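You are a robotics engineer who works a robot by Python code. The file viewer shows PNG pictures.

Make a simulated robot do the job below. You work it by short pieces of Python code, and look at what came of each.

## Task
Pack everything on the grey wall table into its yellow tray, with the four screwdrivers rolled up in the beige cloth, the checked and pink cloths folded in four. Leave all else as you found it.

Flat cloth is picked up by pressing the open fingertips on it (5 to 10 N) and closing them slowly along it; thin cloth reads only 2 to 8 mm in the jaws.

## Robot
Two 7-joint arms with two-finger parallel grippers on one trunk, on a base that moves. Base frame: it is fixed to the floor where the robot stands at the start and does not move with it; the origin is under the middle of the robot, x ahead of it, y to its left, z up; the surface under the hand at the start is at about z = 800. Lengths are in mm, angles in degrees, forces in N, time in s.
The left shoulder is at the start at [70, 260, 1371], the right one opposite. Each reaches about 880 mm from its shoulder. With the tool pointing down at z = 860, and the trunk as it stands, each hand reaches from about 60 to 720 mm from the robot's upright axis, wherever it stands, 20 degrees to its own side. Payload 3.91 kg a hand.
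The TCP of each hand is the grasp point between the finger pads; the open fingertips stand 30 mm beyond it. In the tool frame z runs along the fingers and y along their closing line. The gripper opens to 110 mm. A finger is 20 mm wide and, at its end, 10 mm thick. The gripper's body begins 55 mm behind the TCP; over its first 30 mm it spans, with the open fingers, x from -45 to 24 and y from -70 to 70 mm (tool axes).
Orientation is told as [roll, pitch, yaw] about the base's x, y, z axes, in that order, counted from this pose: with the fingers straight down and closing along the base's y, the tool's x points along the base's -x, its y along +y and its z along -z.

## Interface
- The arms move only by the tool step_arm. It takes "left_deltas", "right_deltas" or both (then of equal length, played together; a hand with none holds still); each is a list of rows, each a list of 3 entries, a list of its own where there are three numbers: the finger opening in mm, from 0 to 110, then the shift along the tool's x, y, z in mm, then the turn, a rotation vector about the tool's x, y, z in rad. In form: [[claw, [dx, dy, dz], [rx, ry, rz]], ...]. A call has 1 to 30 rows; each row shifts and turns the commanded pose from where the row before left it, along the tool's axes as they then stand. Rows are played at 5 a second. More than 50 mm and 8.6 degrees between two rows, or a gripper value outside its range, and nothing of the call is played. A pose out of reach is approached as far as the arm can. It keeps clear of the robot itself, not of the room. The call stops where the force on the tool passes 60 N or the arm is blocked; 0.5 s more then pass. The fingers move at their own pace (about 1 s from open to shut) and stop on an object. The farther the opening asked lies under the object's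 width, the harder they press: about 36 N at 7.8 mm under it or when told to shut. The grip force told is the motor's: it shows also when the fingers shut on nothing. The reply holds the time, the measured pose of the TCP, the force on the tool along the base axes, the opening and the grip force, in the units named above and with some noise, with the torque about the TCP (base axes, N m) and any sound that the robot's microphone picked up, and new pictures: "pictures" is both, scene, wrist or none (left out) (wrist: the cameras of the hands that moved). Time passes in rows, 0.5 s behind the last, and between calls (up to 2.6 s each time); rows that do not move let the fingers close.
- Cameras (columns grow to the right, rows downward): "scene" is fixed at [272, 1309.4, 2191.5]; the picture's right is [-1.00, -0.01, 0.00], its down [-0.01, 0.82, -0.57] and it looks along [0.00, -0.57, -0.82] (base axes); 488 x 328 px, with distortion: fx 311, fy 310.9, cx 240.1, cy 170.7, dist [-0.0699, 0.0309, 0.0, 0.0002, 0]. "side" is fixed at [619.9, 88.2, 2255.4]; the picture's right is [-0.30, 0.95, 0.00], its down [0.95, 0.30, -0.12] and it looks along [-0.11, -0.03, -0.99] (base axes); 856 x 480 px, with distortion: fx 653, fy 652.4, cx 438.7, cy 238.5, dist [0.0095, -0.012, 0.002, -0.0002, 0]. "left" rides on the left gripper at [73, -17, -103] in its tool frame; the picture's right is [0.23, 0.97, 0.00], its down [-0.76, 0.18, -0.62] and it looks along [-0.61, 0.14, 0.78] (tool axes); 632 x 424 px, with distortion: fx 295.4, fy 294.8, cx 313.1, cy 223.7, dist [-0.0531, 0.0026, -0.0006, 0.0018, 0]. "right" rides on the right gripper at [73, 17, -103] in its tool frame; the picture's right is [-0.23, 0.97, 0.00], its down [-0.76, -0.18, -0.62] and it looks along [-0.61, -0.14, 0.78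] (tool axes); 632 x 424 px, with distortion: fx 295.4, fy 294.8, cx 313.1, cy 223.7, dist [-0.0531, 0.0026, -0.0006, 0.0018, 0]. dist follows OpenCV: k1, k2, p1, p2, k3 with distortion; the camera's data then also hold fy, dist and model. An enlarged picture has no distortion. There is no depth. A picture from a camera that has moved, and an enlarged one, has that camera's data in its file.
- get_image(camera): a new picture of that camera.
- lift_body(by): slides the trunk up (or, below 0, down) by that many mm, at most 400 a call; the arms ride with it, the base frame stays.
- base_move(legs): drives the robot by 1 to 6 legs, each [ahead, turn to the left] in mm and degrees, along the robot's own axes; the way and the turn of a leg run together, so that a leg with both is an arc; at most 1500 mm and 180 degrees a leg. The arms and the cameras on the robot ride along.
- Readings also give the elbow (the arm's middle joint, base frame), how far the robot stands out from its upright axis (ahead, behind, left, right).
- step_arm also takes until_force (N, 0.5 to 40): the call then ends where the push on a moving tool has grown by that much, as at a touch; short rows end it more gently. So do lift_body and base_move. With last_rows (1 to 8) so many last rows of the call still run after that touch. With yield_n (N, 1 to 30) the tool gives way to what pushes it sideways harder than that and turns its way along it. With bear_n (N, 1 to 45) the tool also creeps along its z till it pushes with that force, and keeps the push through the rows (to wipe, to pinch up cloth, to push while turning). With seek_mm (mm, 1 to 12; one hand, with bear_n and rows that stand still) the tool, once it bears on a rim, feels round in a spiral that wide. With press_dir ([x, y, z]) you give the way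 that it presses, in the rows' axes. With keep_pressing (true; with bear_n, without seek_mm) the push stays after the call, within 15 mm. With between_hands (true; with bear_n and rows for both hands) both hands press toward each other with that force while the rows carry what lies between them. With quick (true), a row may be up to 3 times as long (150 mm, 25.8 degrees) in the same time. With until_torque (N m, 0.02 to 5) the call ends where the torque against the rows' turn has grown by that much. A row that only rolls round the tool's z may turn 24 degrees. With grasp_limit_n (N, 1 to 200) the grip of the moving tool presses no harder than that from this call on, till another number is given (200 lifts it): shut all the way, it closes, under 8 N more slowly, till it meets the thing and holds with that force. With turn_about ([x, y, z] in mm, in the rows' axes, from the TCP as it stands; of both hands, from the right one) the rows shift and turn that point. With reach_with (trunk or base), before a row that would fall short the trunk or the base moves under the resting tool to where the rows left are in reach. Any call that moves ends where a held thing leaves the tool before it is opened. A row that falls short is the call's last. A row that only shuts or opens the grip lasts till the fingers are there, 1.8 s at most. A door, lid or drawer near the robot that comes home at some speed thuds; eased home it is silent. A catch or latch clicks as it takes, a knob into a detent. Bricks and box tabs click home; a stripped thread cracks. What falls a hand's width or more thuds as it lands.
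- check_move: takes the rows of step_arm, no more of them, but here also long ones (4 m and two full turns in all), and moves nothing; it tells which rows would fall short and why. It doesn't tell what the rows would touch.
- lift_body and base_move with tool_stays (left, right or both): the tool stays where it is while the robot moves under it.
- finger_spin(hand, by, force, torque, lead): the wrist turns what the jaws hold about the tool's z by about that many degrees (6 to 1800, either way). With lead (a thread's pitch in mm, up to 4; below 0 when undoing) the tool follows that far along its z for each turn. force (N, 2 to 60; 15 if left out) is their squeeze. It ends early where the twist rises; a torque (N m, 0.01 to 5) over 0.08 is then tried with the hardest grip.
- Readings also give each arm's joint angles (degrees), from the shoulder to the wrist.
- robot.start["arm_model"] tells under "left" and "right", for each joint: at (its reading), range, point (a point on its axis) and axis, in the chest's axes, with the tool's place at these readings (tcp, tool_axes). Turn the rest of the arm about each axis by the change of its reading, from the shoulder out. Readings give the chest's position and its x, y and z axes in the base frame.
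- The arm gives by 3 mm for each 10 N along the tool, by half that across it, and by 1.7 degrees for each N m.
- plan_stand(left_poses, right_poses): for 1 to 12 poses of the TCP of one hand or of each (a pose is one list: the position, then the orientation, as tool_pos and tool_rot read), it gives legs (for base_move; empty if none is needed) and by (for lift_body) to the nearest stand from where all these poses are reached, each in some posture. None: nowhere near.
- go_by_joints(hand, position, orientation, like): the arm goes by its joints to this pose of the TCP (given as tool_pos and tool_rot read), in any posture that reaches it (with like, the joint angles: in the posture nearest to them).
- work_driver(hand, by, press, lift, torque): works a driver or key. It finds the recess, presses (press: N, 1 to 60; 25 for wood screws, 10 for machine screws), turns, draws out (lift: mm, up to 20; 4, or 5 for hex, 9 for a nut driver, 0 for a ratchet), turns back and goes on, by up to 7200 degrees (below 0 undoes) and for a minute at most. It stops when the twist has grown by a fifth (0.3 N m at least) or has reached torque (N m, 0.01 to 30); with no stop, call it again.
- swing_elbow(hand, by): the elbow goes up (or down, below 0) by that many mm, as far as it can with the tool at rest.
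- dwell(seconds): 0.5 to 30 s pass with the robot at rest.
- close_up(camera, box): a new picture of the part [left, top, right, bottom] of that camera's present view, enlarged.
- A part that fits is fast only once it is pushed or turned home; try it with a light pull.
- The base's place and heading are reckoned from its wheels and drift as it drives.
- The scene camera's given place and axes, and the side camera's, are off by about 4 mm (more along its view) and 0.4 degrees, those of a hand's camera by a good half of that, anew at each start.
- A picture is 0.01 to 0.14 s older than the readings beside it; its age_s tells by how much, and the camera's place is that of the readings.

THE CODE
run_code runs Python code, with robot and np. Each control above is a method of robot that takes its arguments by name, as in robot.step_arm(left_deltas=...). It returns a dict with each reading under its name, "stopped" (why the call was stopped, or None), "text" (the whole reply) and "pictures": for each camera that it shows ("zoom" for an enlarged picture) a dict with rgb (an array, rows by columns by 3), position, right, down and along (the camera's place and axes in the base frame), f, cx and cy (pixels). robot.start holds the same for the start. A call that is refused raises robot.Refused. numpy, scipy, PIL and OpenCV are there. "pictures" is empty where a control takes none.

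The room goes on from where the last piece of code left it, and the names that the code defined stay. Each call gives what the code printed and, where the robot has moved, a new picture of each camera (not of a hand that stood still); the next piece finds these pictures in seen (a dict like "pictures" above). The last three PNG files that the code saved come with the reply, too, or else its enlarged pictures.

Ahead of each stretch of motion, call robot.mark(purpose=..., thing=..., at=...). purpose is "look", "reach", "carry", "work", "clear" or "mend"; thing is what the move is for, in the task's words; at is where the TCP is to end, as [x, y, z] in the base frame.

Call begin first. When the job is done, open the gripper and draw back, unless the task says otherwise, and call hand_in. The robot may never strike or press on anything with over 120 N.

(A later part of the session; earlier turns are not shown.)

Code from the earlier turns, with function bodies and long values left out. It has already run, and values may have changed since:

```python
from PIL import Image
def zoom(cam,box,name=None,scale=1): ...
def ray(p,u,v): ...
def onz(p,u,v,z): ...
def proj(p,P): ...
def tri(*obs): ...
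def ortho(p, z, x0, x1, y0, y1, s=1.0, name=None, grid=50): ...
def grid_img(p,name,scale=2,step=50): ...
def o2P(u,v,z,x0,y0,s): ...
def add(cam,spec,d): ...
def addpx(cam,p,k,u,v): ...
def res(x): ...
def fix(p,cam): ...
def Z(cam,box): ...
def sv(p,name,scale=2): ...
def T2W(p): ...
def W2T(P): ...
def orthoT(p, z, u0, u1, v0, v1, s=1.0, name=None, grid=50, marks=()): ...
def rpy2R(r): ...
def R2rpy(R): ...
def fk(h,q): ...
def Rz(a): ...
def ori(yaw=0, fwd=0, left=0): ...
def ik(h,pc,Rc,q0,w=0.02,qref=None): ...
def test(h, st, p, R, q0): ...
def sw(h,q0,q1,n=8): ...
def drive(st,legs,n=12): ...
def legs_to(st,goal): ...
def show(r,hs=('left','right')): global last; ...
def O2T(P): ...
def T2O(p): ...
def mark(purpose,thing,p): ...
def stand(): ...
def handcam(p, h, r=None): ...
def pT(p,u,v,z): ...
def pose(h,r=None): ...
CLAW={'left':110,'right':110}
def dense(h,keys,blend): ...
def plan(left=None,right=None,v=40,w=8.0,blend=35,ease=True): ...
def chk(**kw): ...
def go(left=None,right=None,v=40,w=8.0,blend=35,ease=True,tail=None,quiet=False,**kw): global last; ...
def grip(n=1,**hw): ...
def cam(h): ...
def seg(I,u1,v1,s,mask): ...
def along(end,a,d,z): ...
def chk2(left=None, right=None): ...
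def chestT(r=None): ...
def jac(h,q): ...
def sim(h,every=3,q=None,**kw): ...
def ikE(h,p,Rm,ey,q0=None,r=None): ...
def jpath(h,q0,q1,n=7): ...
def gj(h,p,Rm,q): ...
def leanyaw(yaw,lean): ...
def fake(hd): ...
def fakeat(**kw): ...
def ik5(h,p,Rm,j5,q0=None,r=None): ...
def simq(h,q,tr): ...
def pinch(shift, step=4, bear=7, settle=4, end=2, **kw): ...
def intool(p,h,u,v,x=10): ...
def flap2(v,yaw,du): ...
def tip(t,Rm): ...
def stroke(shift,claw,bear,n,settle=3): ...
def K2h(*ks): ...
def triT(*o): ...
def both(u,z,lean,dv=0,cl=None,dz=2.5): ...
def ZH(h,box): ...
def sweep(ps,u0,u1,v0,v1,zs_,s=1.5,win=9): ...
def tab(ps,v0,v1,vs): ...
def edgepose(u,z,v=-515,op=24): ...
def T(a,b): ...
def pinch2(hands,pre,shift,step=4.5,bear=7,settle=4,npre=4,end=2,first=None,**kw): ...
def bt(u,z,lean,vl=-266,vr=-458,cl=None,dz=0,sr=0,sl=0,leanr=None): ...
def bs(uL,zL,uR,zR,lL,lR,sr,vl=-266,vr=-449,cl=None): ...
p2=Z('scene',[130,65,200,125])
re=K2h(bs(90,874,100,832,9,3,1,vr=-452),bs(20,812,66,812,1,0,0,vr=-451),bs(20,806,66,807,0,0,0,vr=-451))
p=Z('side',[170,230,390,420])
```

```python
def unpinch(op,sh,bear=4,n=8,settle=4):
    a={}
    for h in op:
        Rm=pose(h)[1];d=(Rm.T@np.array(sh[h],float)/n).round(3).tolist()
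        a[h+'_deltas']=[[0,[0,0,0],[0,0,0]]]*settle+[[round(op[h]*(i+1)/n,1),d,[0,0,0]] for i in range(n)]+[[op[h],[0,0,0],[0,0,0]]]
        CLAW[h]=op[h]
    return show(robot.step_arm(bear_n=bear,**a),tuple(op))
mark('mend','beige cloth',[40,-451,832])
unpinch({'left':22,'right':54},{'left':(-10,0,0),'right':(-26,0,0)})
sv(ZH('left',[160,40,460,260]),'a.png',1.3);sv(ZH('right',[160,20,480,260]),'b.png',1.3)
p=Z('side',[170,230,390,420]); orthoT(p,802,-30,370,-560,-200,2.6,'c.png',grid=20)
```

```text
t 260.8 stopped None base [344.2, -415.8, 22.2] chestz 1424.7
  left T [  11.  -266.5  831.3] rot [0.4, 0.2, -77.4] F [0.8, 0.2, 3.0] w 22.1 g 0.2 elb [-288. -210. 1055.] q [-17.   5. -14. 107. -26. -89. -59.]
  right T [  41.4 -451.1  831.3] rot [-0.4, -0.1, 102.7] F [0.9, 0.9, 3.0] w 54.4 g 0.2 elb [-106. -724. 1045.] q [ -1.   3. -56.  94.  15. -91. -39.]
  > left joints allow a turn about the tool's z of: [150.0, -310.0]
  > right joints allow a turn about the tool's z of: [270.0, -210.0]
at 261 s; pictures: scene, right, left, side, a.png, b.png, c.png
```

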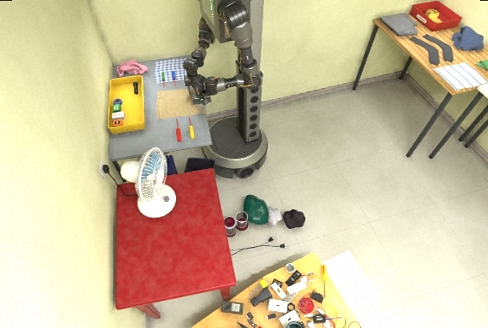

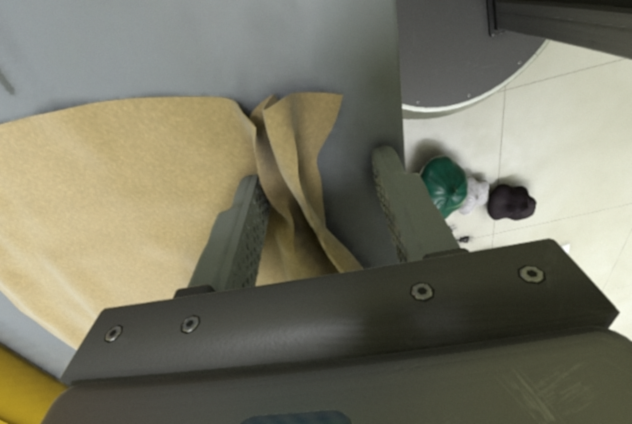

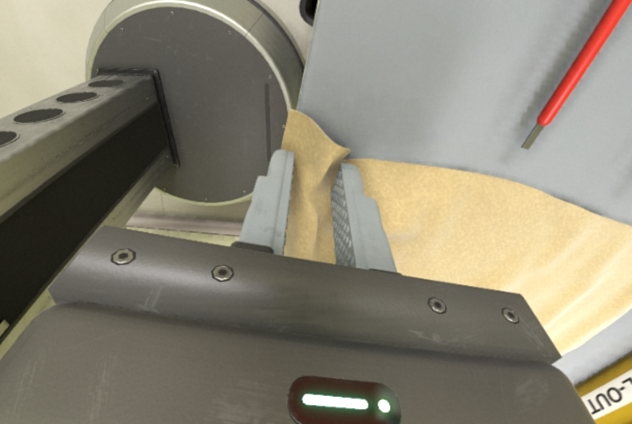

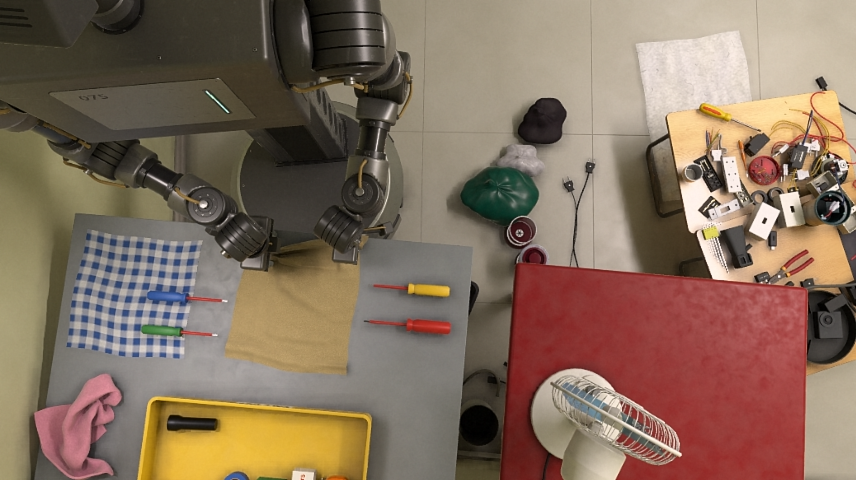

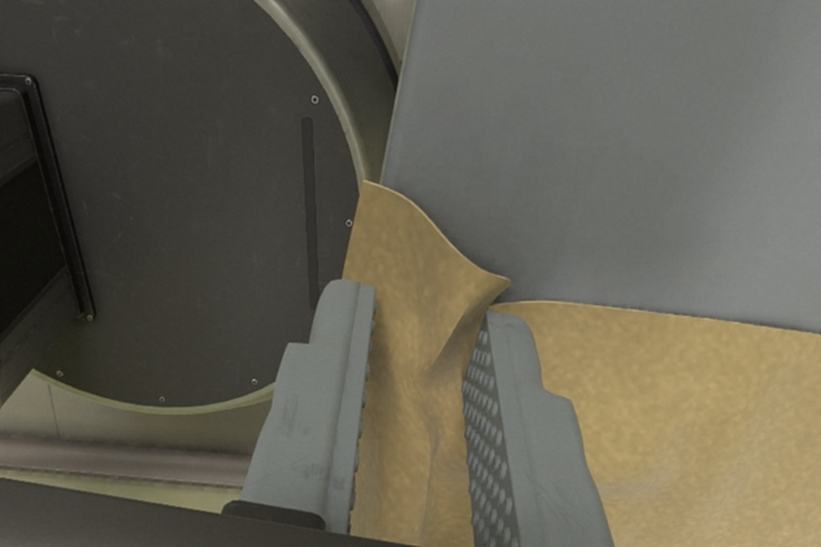

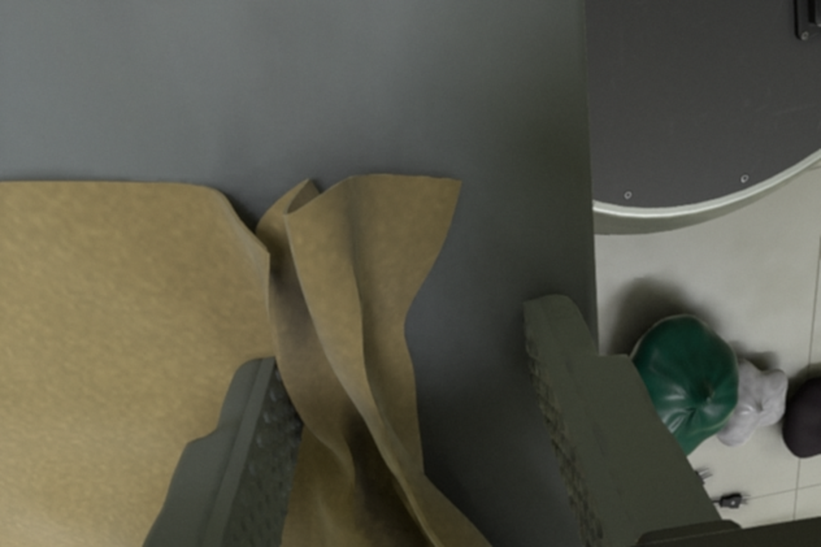

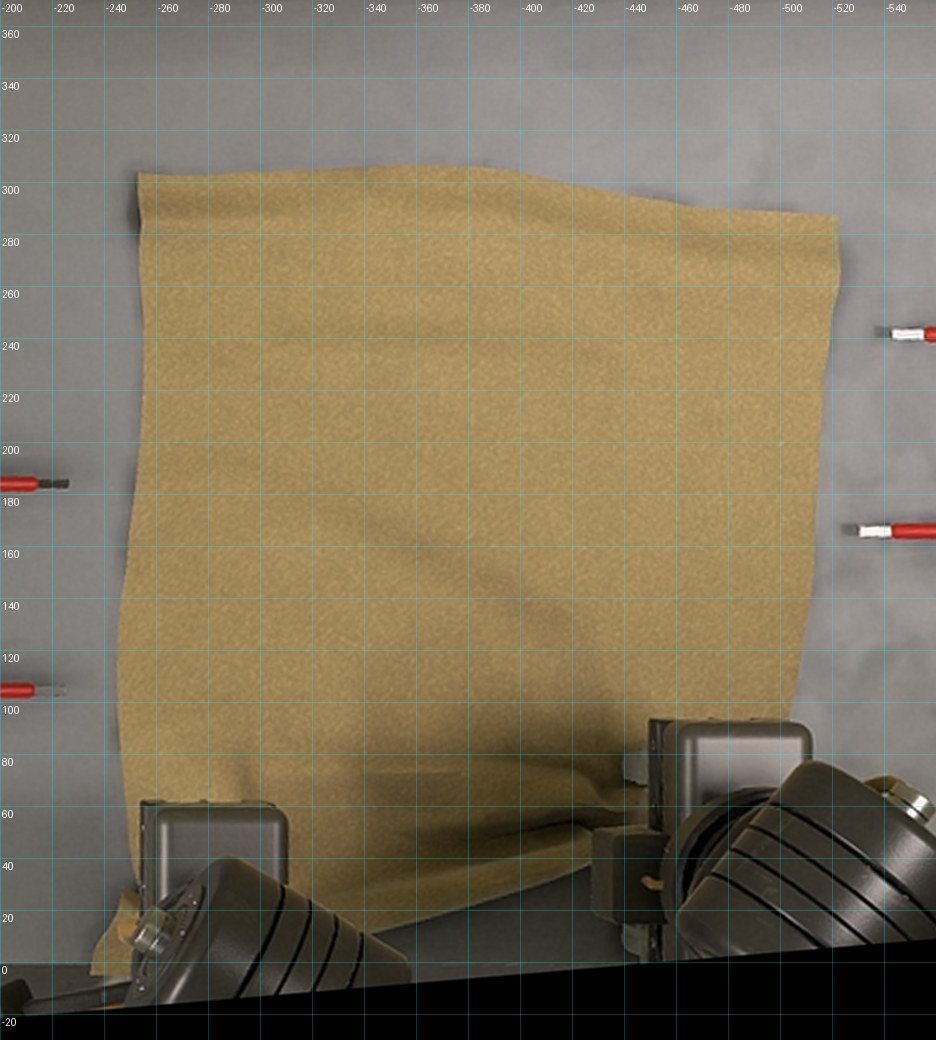

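```python
mark('mend','beige cloth',[315,-283,832])
Rl,Rq=ori(-90),ori(90)
L=[(np.array([12,-266,858.]),Rl,22),(np.array([250,-288,868.]),Rl,22),(np.array([262,-288,850.]),Rl,22),(np.array([262,-288,833.]),Rl,22)]
Rr=[(np.array([42,-451,862.]),Rq,50),(np.array([235,-486,868.]),Rq,22),(np.array([247,-486,850.]),Rq,22),(np.array([247,-486,833.]),Rq,22)]
chk(left=L,right=Rr,v=[25,45,25,12],blend=15)
go(left=L,right=Rr,v=[25,45,25,12],blend=15)
stroke({'left':(50,5,0),'right':(66,5,0)},22,3,6,settle=3)
p=Z('side',[170,230,390,420]); orthoT(p,802,-30,370,-560,-200,2.6,'c.png',grid=20)
```

```text
rows 10
every row is in reach
t 263.1 stopped None base [344.2, -415.8, 22.2] chestz 1424.8
  left T [ 261.9 -287.5  830.9] rot [-0.3, -0.1, -76.9] F [0.4, 0.4, 0.6] w 22.1 g 0.0 elb [ -32. -228. 1086.] q [ 22.  -4. -16.  62. -21. -84. -62.]
  right T [ 247.  -485.4  831.7] rot [0.2, 0.1, 102.8] F [-0.3, -0.3, 1.7] w 22.4 g 0.1 elb [  -7. -656. 1069.] q [ 14.  -7. -24.  72.   6. -87. -60.]
  > left joints allow a turn about the tool's z of: [240.0, -80.0]
  > right joints allow a turn about the tool's z of: [20.0, -260.0]
  rows 10 err {'left': array([-0.1,  0.5, -2.1]), 'right': array([-0. ,  0.6, -1.3])}
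t 265.4 stopped None base [344.2, -415.8, 22.2] chestz 1424.8
  left T [ 311.9 -281.7  830.8] rot [-0.3, -0.1, -76.9] F [-0.6, -0.1, 3.6] w 22.1 g 0.1 elb [  28. -228. 1123.] q [ 32.  -6. -17.  44. -19. -76. -64.]
  right T [ 312.1 -480.6  831.7] rot [0.2, 0.1, 102.8] F [-0.5, -0.1, 2.0] w 22.4 g 0.2 elb [  52. -632. 1099.] q [ 25. -10. -19.  55.   3. -82. -62.]
  > left joints allow a turn about the tool's z of: [230.0, -80.0]
  > right joints allow a turn about the tool's z of: [10.0, -250.0]
at 265 s; pictures: scene, right, left, side, c.png
```

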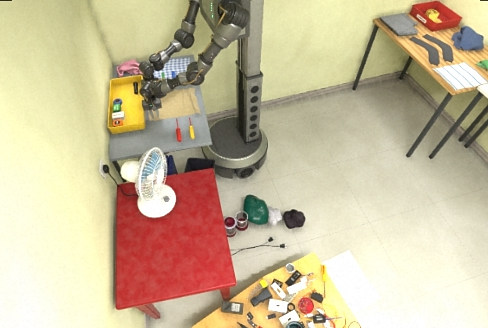

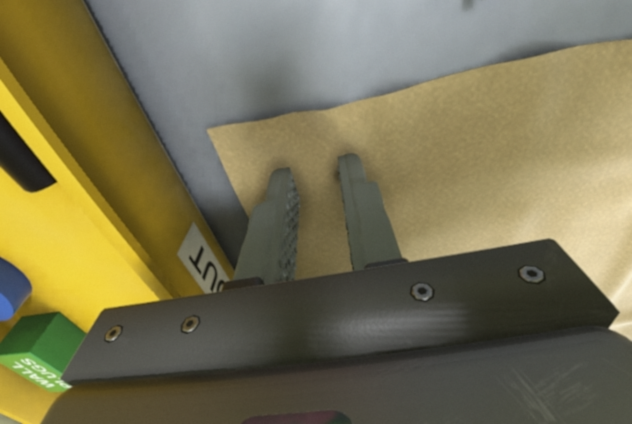

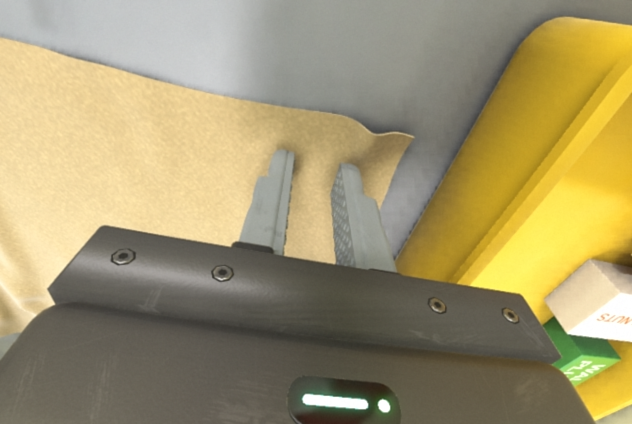

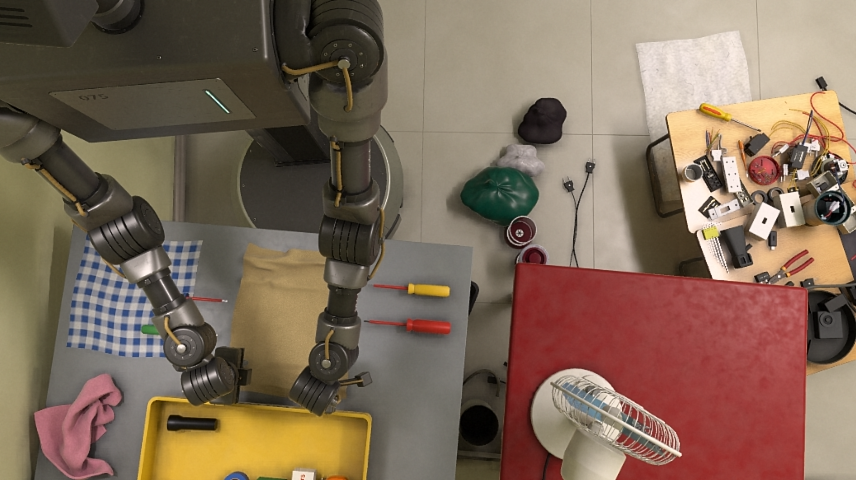

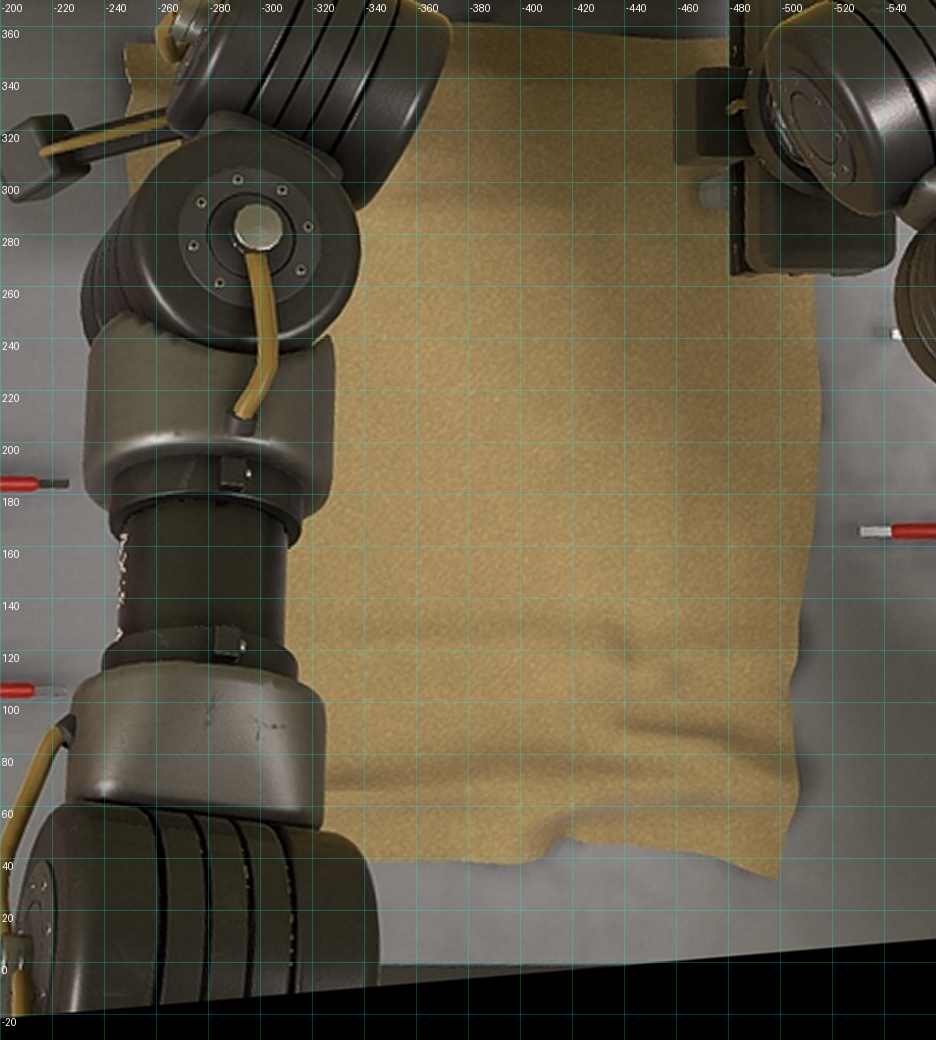

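```python
mark('reach','screwdrivers',[101,-53,836])
Rl,Rq=ori(-90,3),ori(90,3)
L=[(np.array([308,-280,856.]),ori(-90,1),24),(np.array([115,-70,880.]),Rl,34),(np.array([101,-53,866.]),Rl,34)]
Rr=[(np.array([308,-484,856.]),ori(90,1),24),(np.array([248,-680,880.]),Rq,32),(np.array([239,-699,866.]),Rq,32)]
chk(left=L,right=Rr,v=[25,45,22],blend=18)
go(left=L,right=Rr,v=[25,45,22],blend=18)
pl=ZH('left',[200,60,420,240]); pr=ZH('right',[210,60,430,240])
a=orthoT(pl,812,70,135,-120,-30,8,None,grid=10);b=orthoT(pr,811,210,275,-720,-630,8,None,grid=10)
I=Image.new('RGB',(a.width+b.width,a.height));I.paste(a,(0,0));I.paste(b,(a.width,0));I.save('a.png')
p=Z('side',[170,230,390,420]); orthoT(p,802,0,370,-560,-200,2.8,'c.png',grid=20)
```

```text
rows 10
every row is in reach
t 268.1 stopped None base [344.2, -415.8, 22.2] chestz 1424.8
  left T [101.7 -52.3 865.1] rot [3.1, -0.1, -77.6] F [0.1, 0.5, 0.3] w 32.0 g 0.1 elb [-148. -223. 1049.] q [  4.  -5.  36.  95. -44. -96. -93.]
  right T [ 239.9 -699.   864.9] rot [-2.8, 0.1, 102.9] F [0.1, 0.3, -0.4] w 31.3 g 0.0 elb [ -78. -730. 1047.] q [  1.  -0.   6.  96.  -6. -94. -80.]
  > left joints allow a turn about the tool's z of: [100.0, -350.0]
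  > right joints allow a turn about the tool's z of: [310.0, -140.0]
  rows 10 err {'left': array([ 0.7,  0.7, -0.9]), 'right': array([ 0.9,  0. , -1.1])}
at 268 s; pictures: scene, right, left, side, a.png, c.png
```

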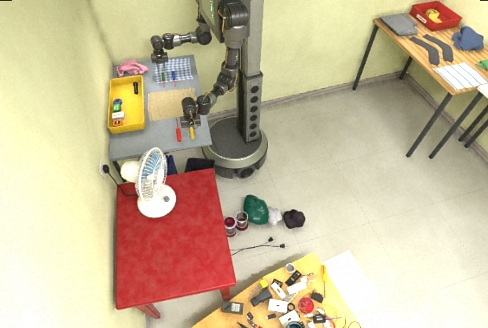

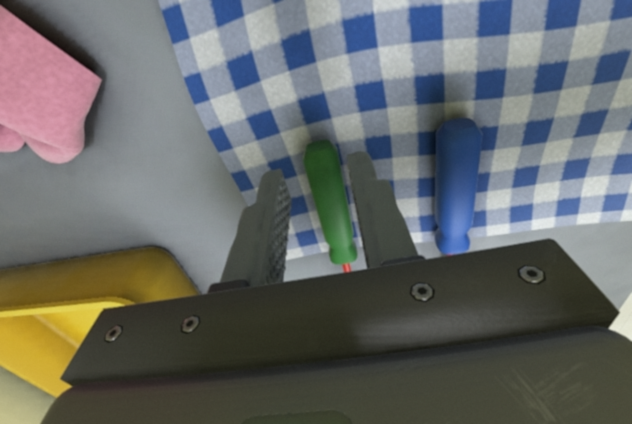

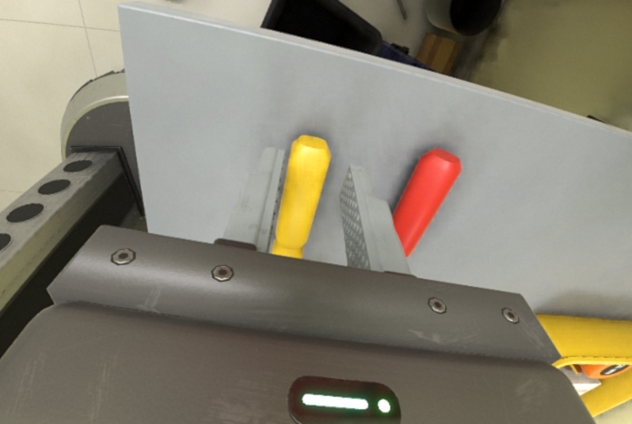

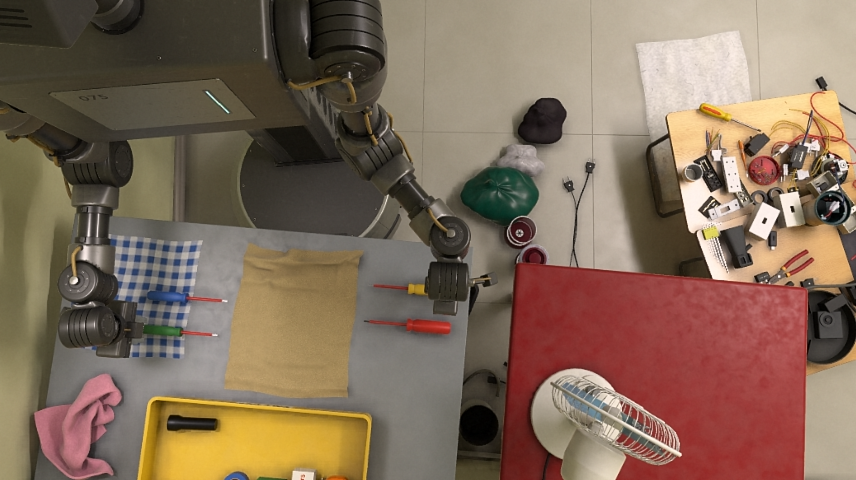

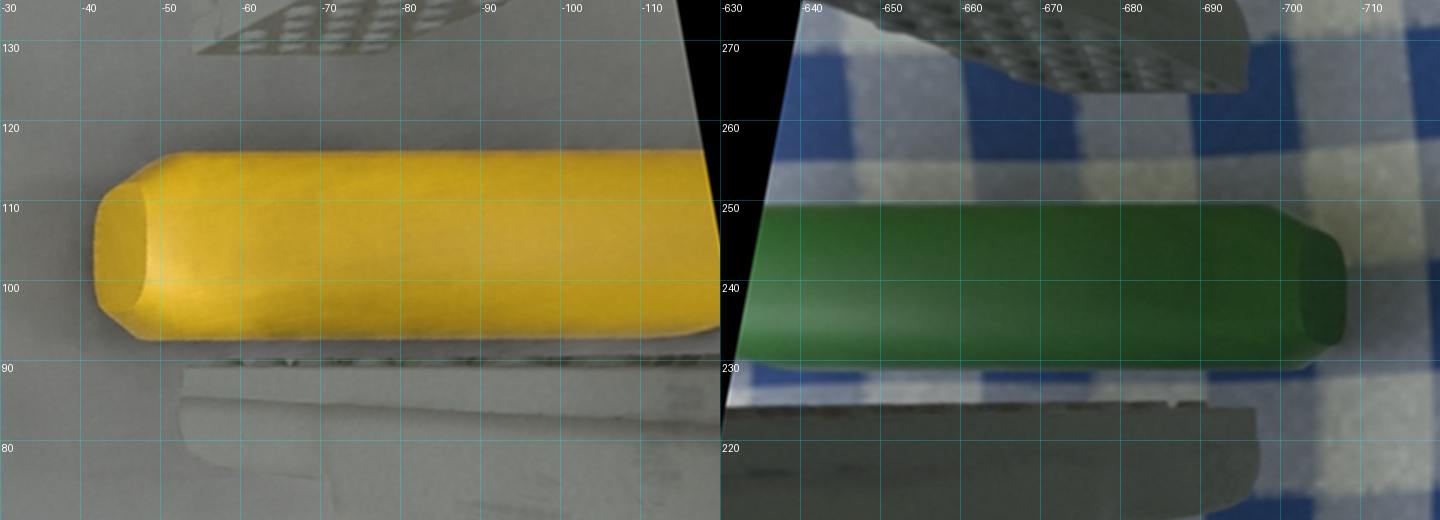

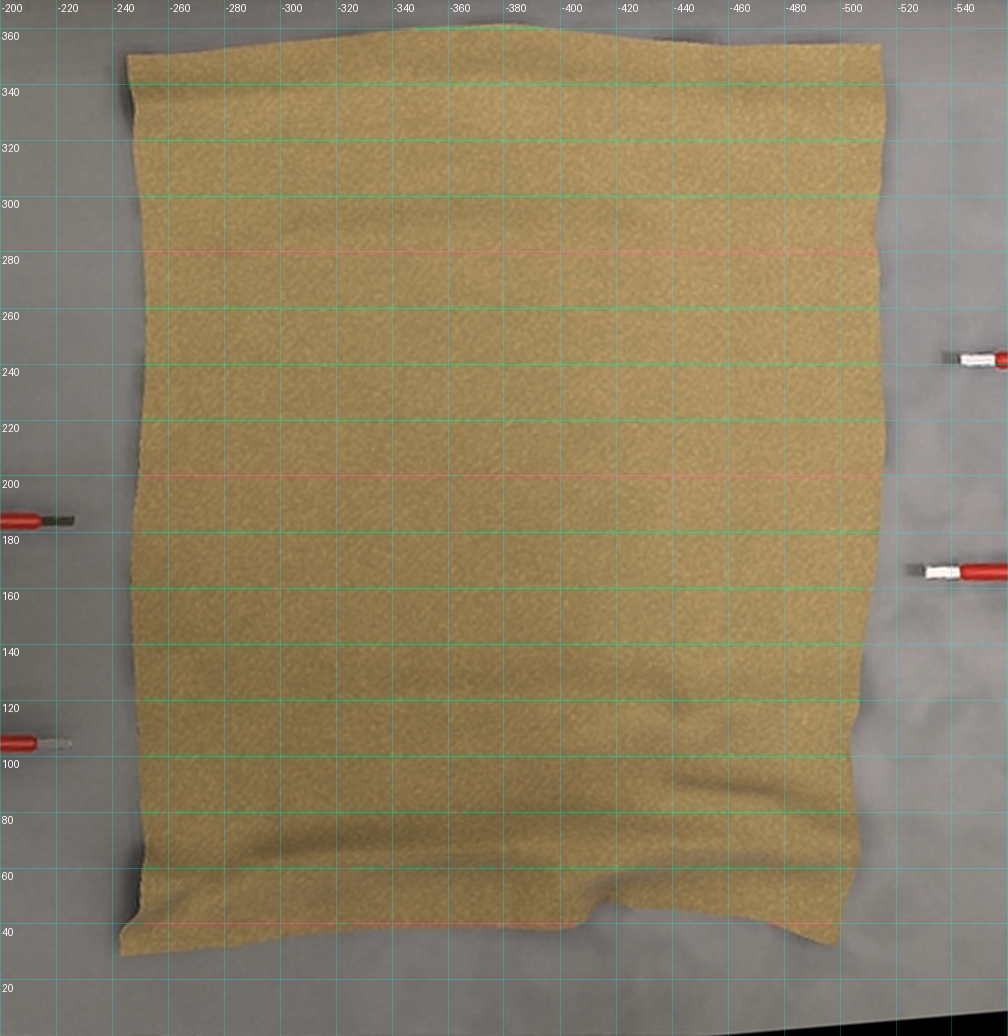

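```python
a=orthoT(Z('side',[355,270,465,345]),812,80,210,-240,-20,5,'a.png',grid=10)
b=orthoT(Z('side',[130,280,240,350]),811,140,265,-720,-510,5,'b.png',grid=10)
```

```text
at 268 s; pictures: a.png, b.png
```

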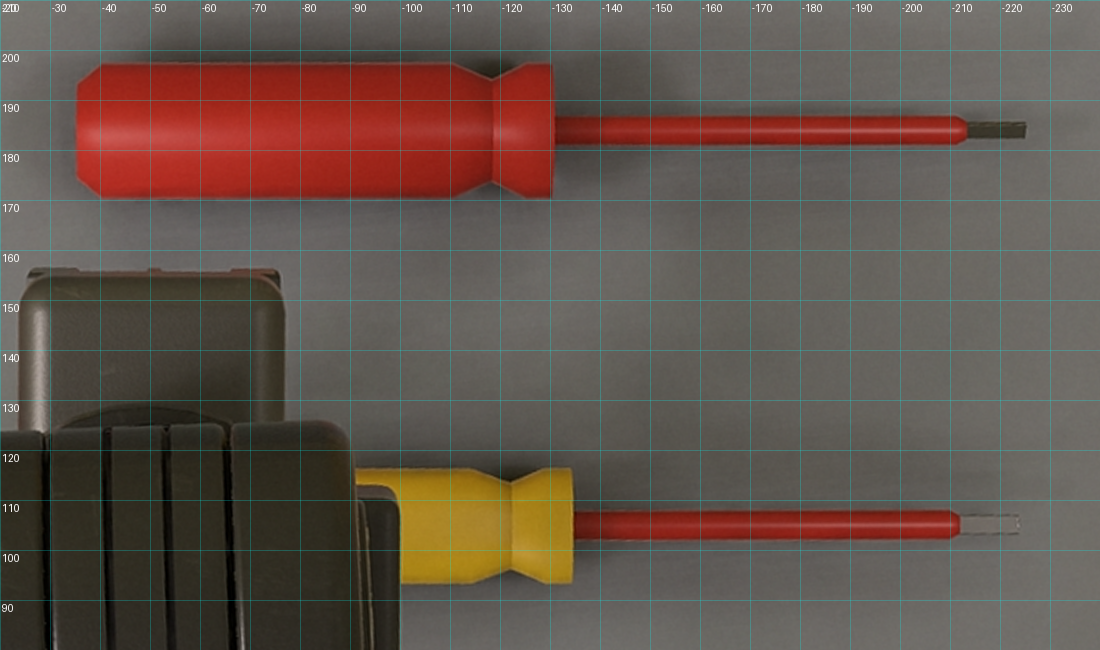

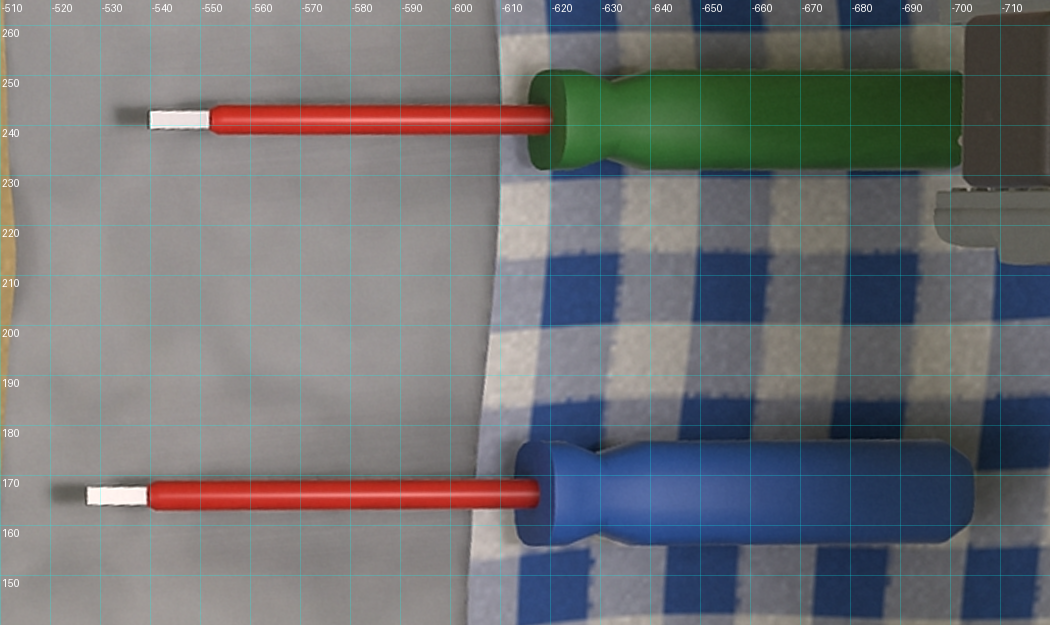

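```python
a=tip([104.5,-56,806],Rl);b=tip([240,-693,808],Rq)
go(left=[(a[0]-20*Rl[:,2],Rl,32),(a[0],Rl,32)],right=[(b[0]-20*Rq[:,2],Rq,30),(b[0],Rq,30)],v=14,blend=8,quiet=True)
grip(left=0,right=0)
mark('carry','screwdrivers',[204,-300,837])
a2=tip([205,-300,807],Rl)[0];b2=tip([224,-466,816.5],Rq)[0]
L=[(a[0]+[0,-3,32],Rl,0),(a2+[-8,25,32],Rl,0),(a2+[0,0,12],Rl,0),(a2,Rl,0)]
Rr=[(b[0]+[0,3,22],Rq,0),(b2+[4,-25,12],Rq,0),(b2+[0,0,4],Rq,0),(b2,Rq,0)]
chk(left=L,right=Rr,v=[18,40,16,8],blend=12)
```

```text
rows 4 err {'left': array([-0.1,  0.5, -0.6]), 'right': array([-0.3,  0.6,  0.1])}
t 270.0 stopped None base [344.2, -415.8, 22.2] chestz 1424.7
  left T [102.5 -56.5 835.4] rot [3.2, -0.1, -77.1] F [0.2, 0.1, 0.2] w 22.8 g 35.7 elb [-165. -201. 1048.] q [  2.  -0.  30.  90. -42. -89. -88.]
  right T [ 238.  -692.9  838.1] rot [-3.2, 0.2, 102.6] F [0.2, 0.1, -0.5] w 19.7 g 36.0 elb [ -80. -734. 1047.] q [  0.   1.   4.  92.  -6. -89. -78.]
  > left joints allow a turn about the tool's z of: [130.0, -360.0]
  > right joints allow a turn about the tool's z of: [190.0, -210.0]
rows 13
every row is in reach
at 270 s; pictures: scene, right, left, side
```

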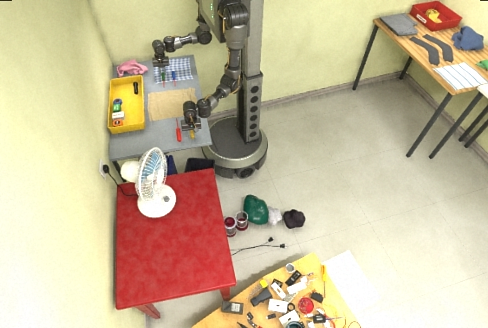

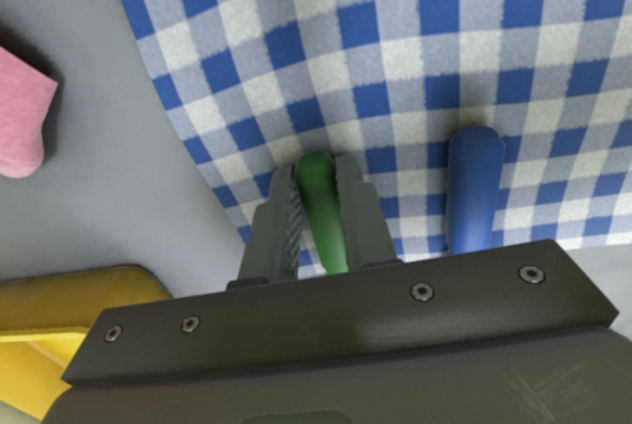

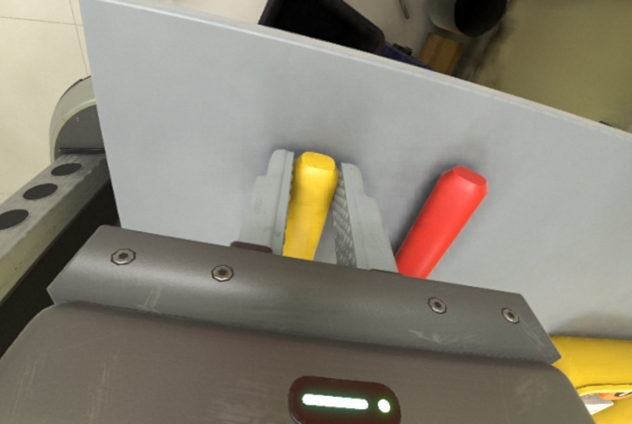

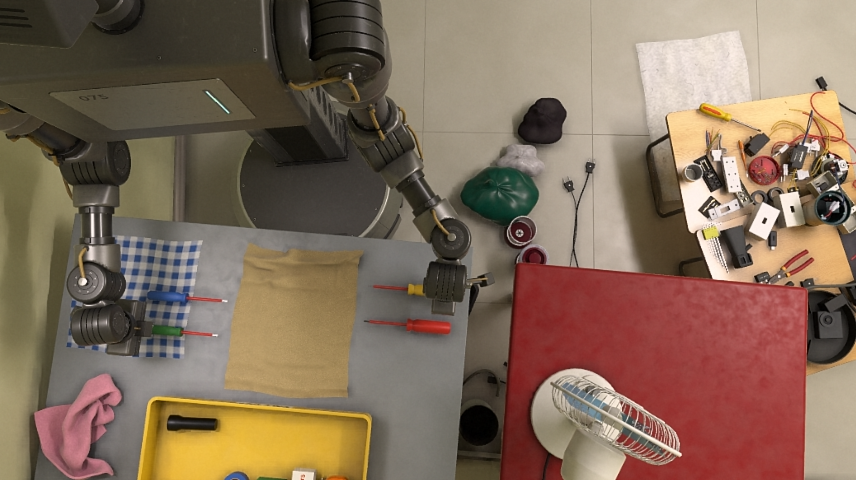

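```python
b2=tip([224,-466,817.5],Rq)[0]
L=[(a[0]+[0,-3,32],Rl,0),(a2+[-6,14,26],Rl,0),(a2+[0,0,3],Rl,0),(a2,Rl,0)]
Rr=[(b[0]+[0,3,22],Rq,0),(b2+[5,-70,12],Rq,0),(b2+[1,-32,6],Rq,0),(b2,Rq,0)]
go(left=L,right=Rr,v=[18,40,16,14],blend=10)
grip(left=28,right=25)
pl=ZH('left',[200,60,420,240]); pr=ZH('right',[210,60,430,240])
sv(pl,'a.png',1.2);sv(pr,'b.png',1.2)
```

```text
t 273.2 stopped None base [344.2, -415.8, 22.2] chestz 1424.8
  left T [ 203.5 -299.7  835.9] rot [2.7, 0.0, -77.5] F [0.3, 0.3, 0.3] w 22.8 g 35.9 elb [ -97. -222. 1060.] q [ 12.  -1. -18.  78. -30. -86. -53.]
  right T [ 223.4 -465.8  848. ] rot [-2.9, -0.3, 102.6] F [0.2, -0.2, -0.8] w 19.7 g 35.9 elb [ -22. -668. 1062.] q [ 12.  -5. -31.  79.   2. -89. -51.]
  > left joints allow a turn about the tool's z of: [240.0, -150.0]
  > right joints allow a turn about the tool's z of: [60.0, -270.0]
  rows 14 err {'left': array([ 0.1,  0.3, -1.1]), 'right': array([1. , 0.2, 0.5])}
t 273.9 stopped None base [344.2, -415.8, 22.2] chestz 1424.8
  left T [ 203.6 -299.8  835.8] rot [2.7, 0.0, -77.5] F [0.3, 0.3, 0.3] w 27.5 g 0.1 elb [ -97. -222. 1060.] q [ 12.  -1. -18.  78. -30. -86. -53.]
  right T [ 223.6 -466.   848. ] rot [-2.9, -0.4, 102.6] F [0.3, -0.1, -0.5] w 24.8 g 0.0 elb [ -22. -668. 1062.] q [ 12.  -5. -31.  79.   2. -89. -51.]
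  > left joints allow a turn about the tool's z of: [240.0, -150.0]
  > right joints allow a turn about the tool's z of: [60.0, -270.0]
at 274 s; pictures: scene, right, left, side, a.png, b.png
```

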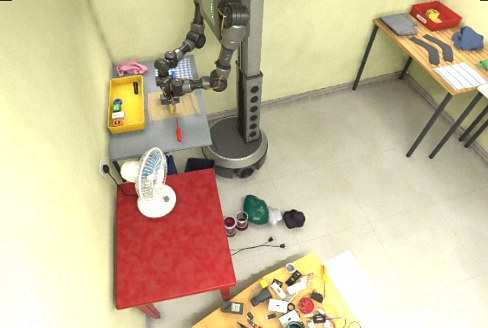

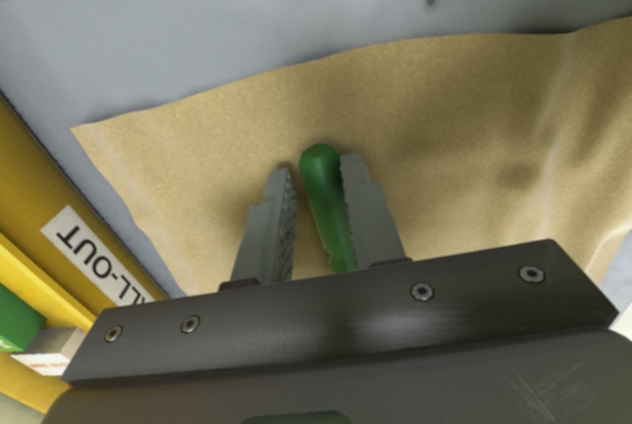

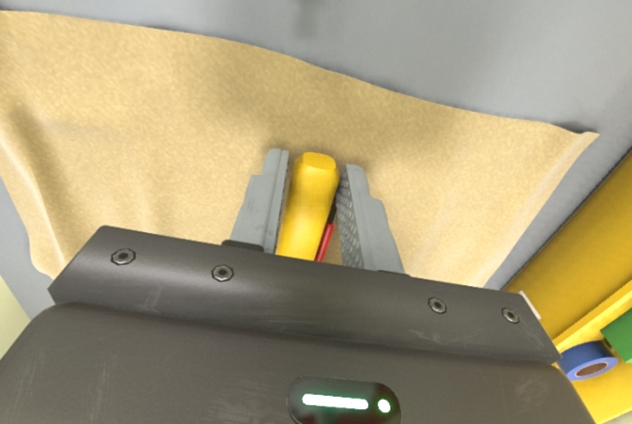

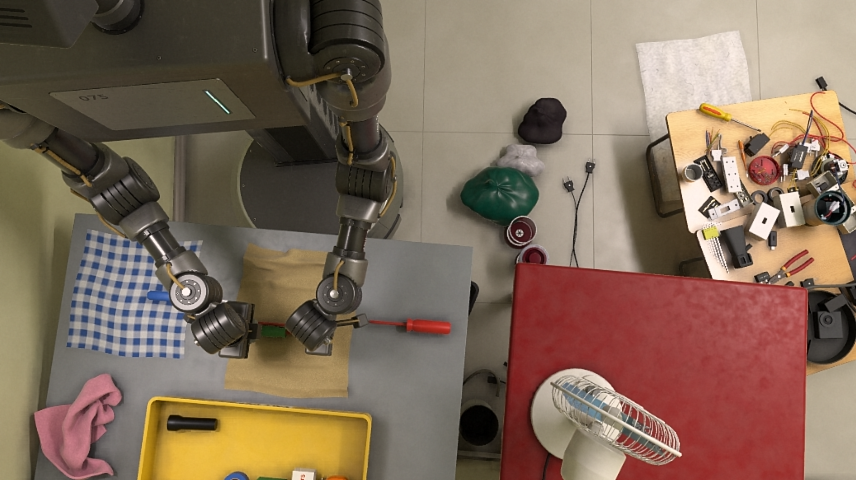

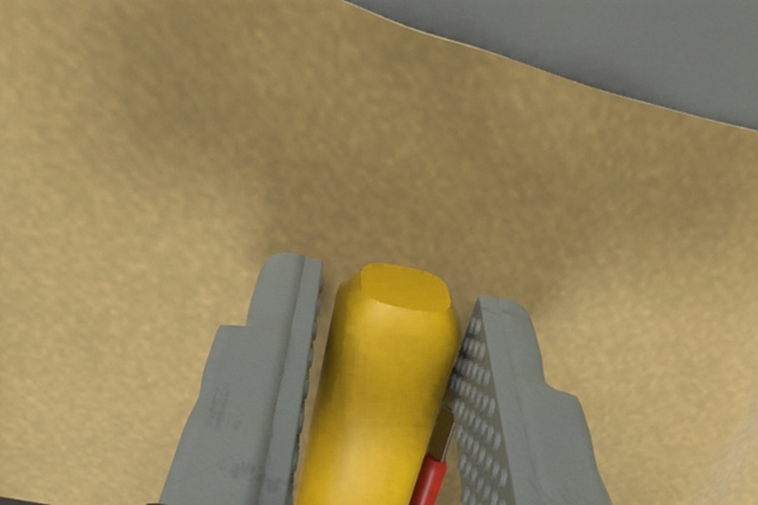

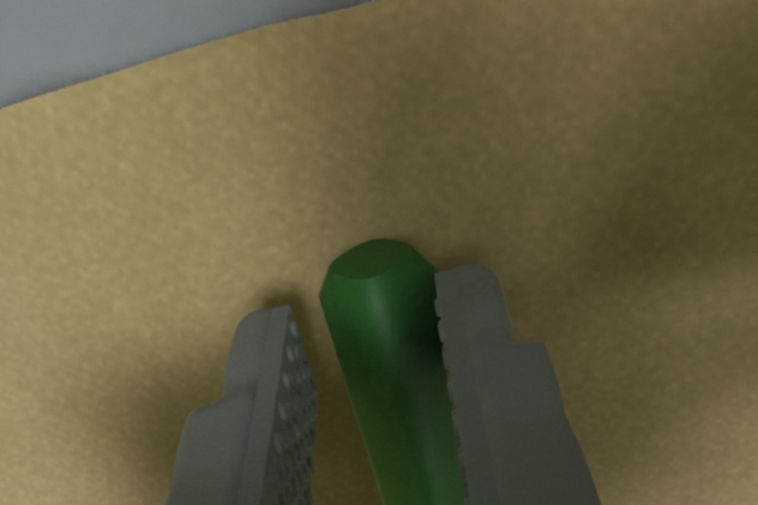

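```python
mark('reach','screwdrivers',[182,-47,836])
a=tip([183.5,-47,806],Rl)[0];b=tip([165.3,-692,808],Rq)[0]
pL,pR=pose('left')[0],pose('right')[0]
L=[(pL+[-1,0,30],Rl,28),(a+[2,-16,42],Rl,37),(a+[-1,0,24],Rl,37),(a,Rl,37)]
Rr=[(pR+[-1,0,20],Rq,25),(b+[4,16,40],Rq,32),(b+[-1,0,22],Rq,32),(b,Rq,32)]
chk(left=L,right=Rr,v=[20,45,20,12],blend=10)
go(left=L,right=Rr,v=[20,45,20,12],blend=10,quiet=True)
grip(left=0,right=0)
p=Z('side',[170,230,390,420]); orthoT(p,811,150,290,-540,-230,4,'c.png',grid=10)
```

```text
rows 11
every row is in reach
  rows 11 err {'left': array([-0.8,  0.3,  0.5]), 'right': array([-0.2, -0.3,  0.8])}
t 277.2 stopped None base [344.2, -415.8, 22.2] chestz 1424.5
  left T [180.9 -47.2 836.1] rot [3.2, -0.1, -77.4] F [0.4, 0.5, 0.5] w 26.2 g 35.8 elb [-105. -152. 1064.] q [ 12.   6.  20.  75. -41. -85. -80.]
  right T [ 163.4 -692.3  838.7] rot [-3.2, 0.2, 102.6] F [0.0, -0.1, -0.3] w 20.7 g 36.6 elb [-153. -746. 1047.] q [-11.   1.  -0. 103.   1. -89. -81.]
  > left joints allow a turn about the tool's z of: [210.0, -330.0]
  > right joints allow a turn about the tool's z of: [310.0, -150.0]
at 277 s; pictures: scene, right, left, side, c.png
```

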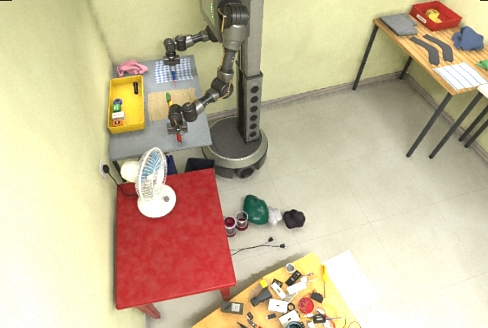

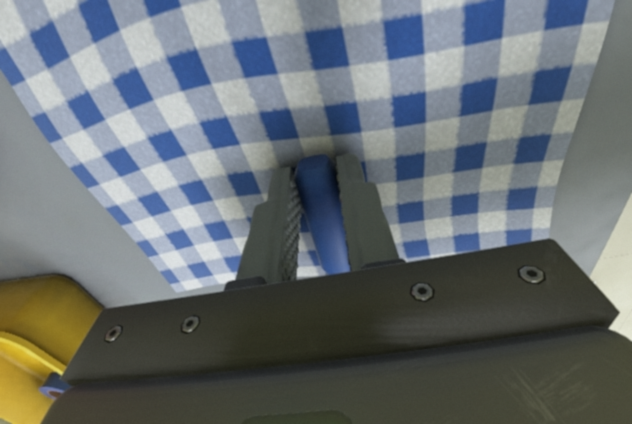

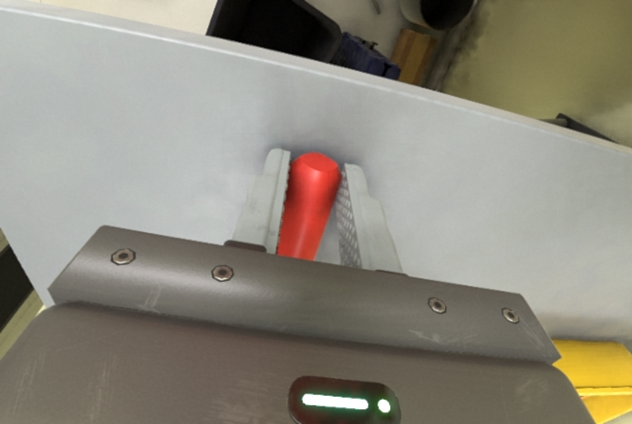

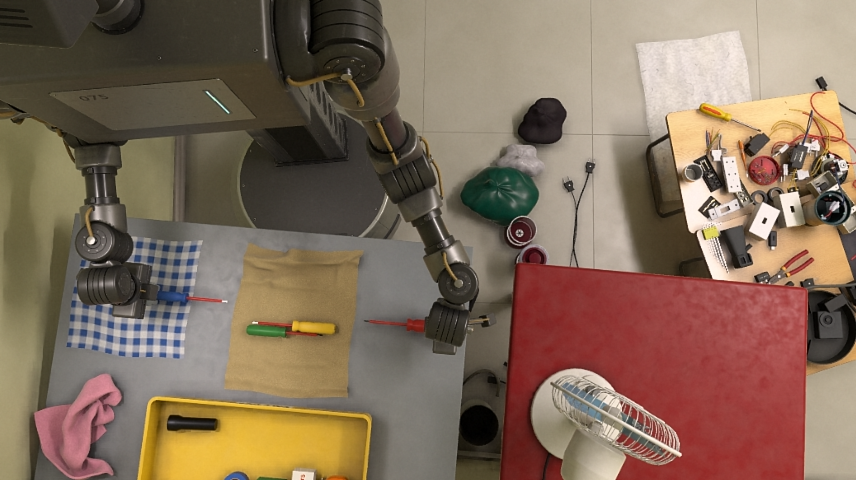

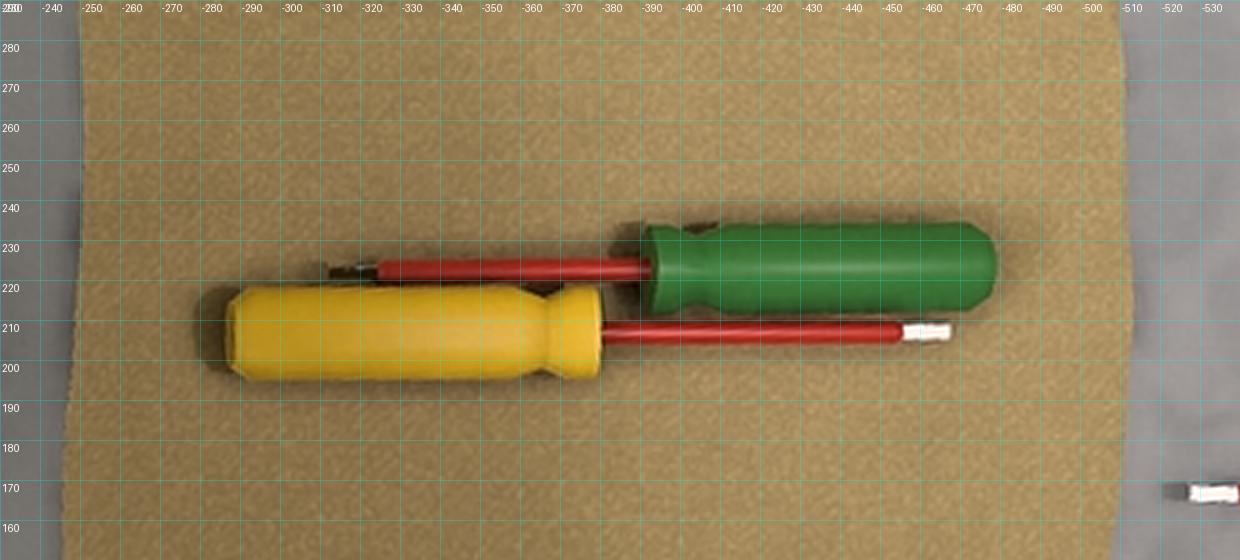

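```python
mark('carry','screwdrivers',[242,-300,837])
a2=tip([243.3,-300,807.5],Rl)[0];b2=tip([190,-465.5,818],Rq)[0]
L=[(a+[2,-2,32],Rl,0),(a2+[2,22,34],Rl,0),(a2+[1,0,14],Rl,0),(a2,Rl,0)]
Rr=[(b+[0,2,22],Rq,0),(b2+[-5,-25,20],Rq,0),(b2+[-2,0,8],Rq,0),(b2,Rq,0)]
chk(left=L,right=Rr,v=[18,40,16,8],blend=10)
go(left=L,right=Rr,v=[18,40,16,8],blend=10)
grip(left=31,right=25)
pl=ZH('left',[200,60,420,240]); pr=ZH('right',[210,60,430,240])
sv(pl,'a.png',1.2);sv(pr,'b.png',1.2)
```

```text
rows 13
every row is in reach
t 280.2 stopped None base [344.2, -415.8, 22.2] chestz 1424.2
  left T [ 242.  -300.2  837. ] rot [2.9, 0.2, -77.3] F [0.5, 0.3, 0.0] w 26.2 g 35.9 elb [ -61. -225. 1072.] q [ 17.  -3. -19.  70. -24. -84. -57.]
  right T [ 188.3 -465.4  848.1] rot [-2.8, 0.1, 102.7] F [-0.1, 0.0, -0.7] w 20.7 g 35.8 elb [ -44. -681. 1055.] q [  8.  -3. -36.  84.   4. -91. -49.]
  > left joints allow a turn about the tool's z of: [240.0, -100.0]
  > right joints allow a turn about the tool's z of: [90.0, -270.0]
  rows 13 err {'left': array([ 0.3, -0.2, -0.5]), 'right': array([-0.1,  0.1,  0.1])}
t 281.0 stopped None base [344.2, -415.8, 22.2] chestz 1424.2
  left T [ 242.3 -299.8  836.8] rot [2.9, 0.2, -77.3] F [0.5, 0.3, 0.3] w 31.3 g 0.1 elb [ -60. -225. 1072.] q [ 17.  -3. -19.  70. -24. -84. -57.]
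  right T [ 188.6 -465.2  847.9] rot [-2.8, 0.1, 102.7] F [-0.1, -0.2, -0.1] w 24.8 g 0.1 elb [ -44. -681. 1055.] q [  8.  -3. -36.  84.   4. -91. -49.]
  > left joints allow a turn about the tool's z of: [240.0, -100.0]
  > right joints allow a turn about the tool's z of: [90.0, -270.0]
at 281 s; pictures: scene, right, left, side, a.png, b.png
```

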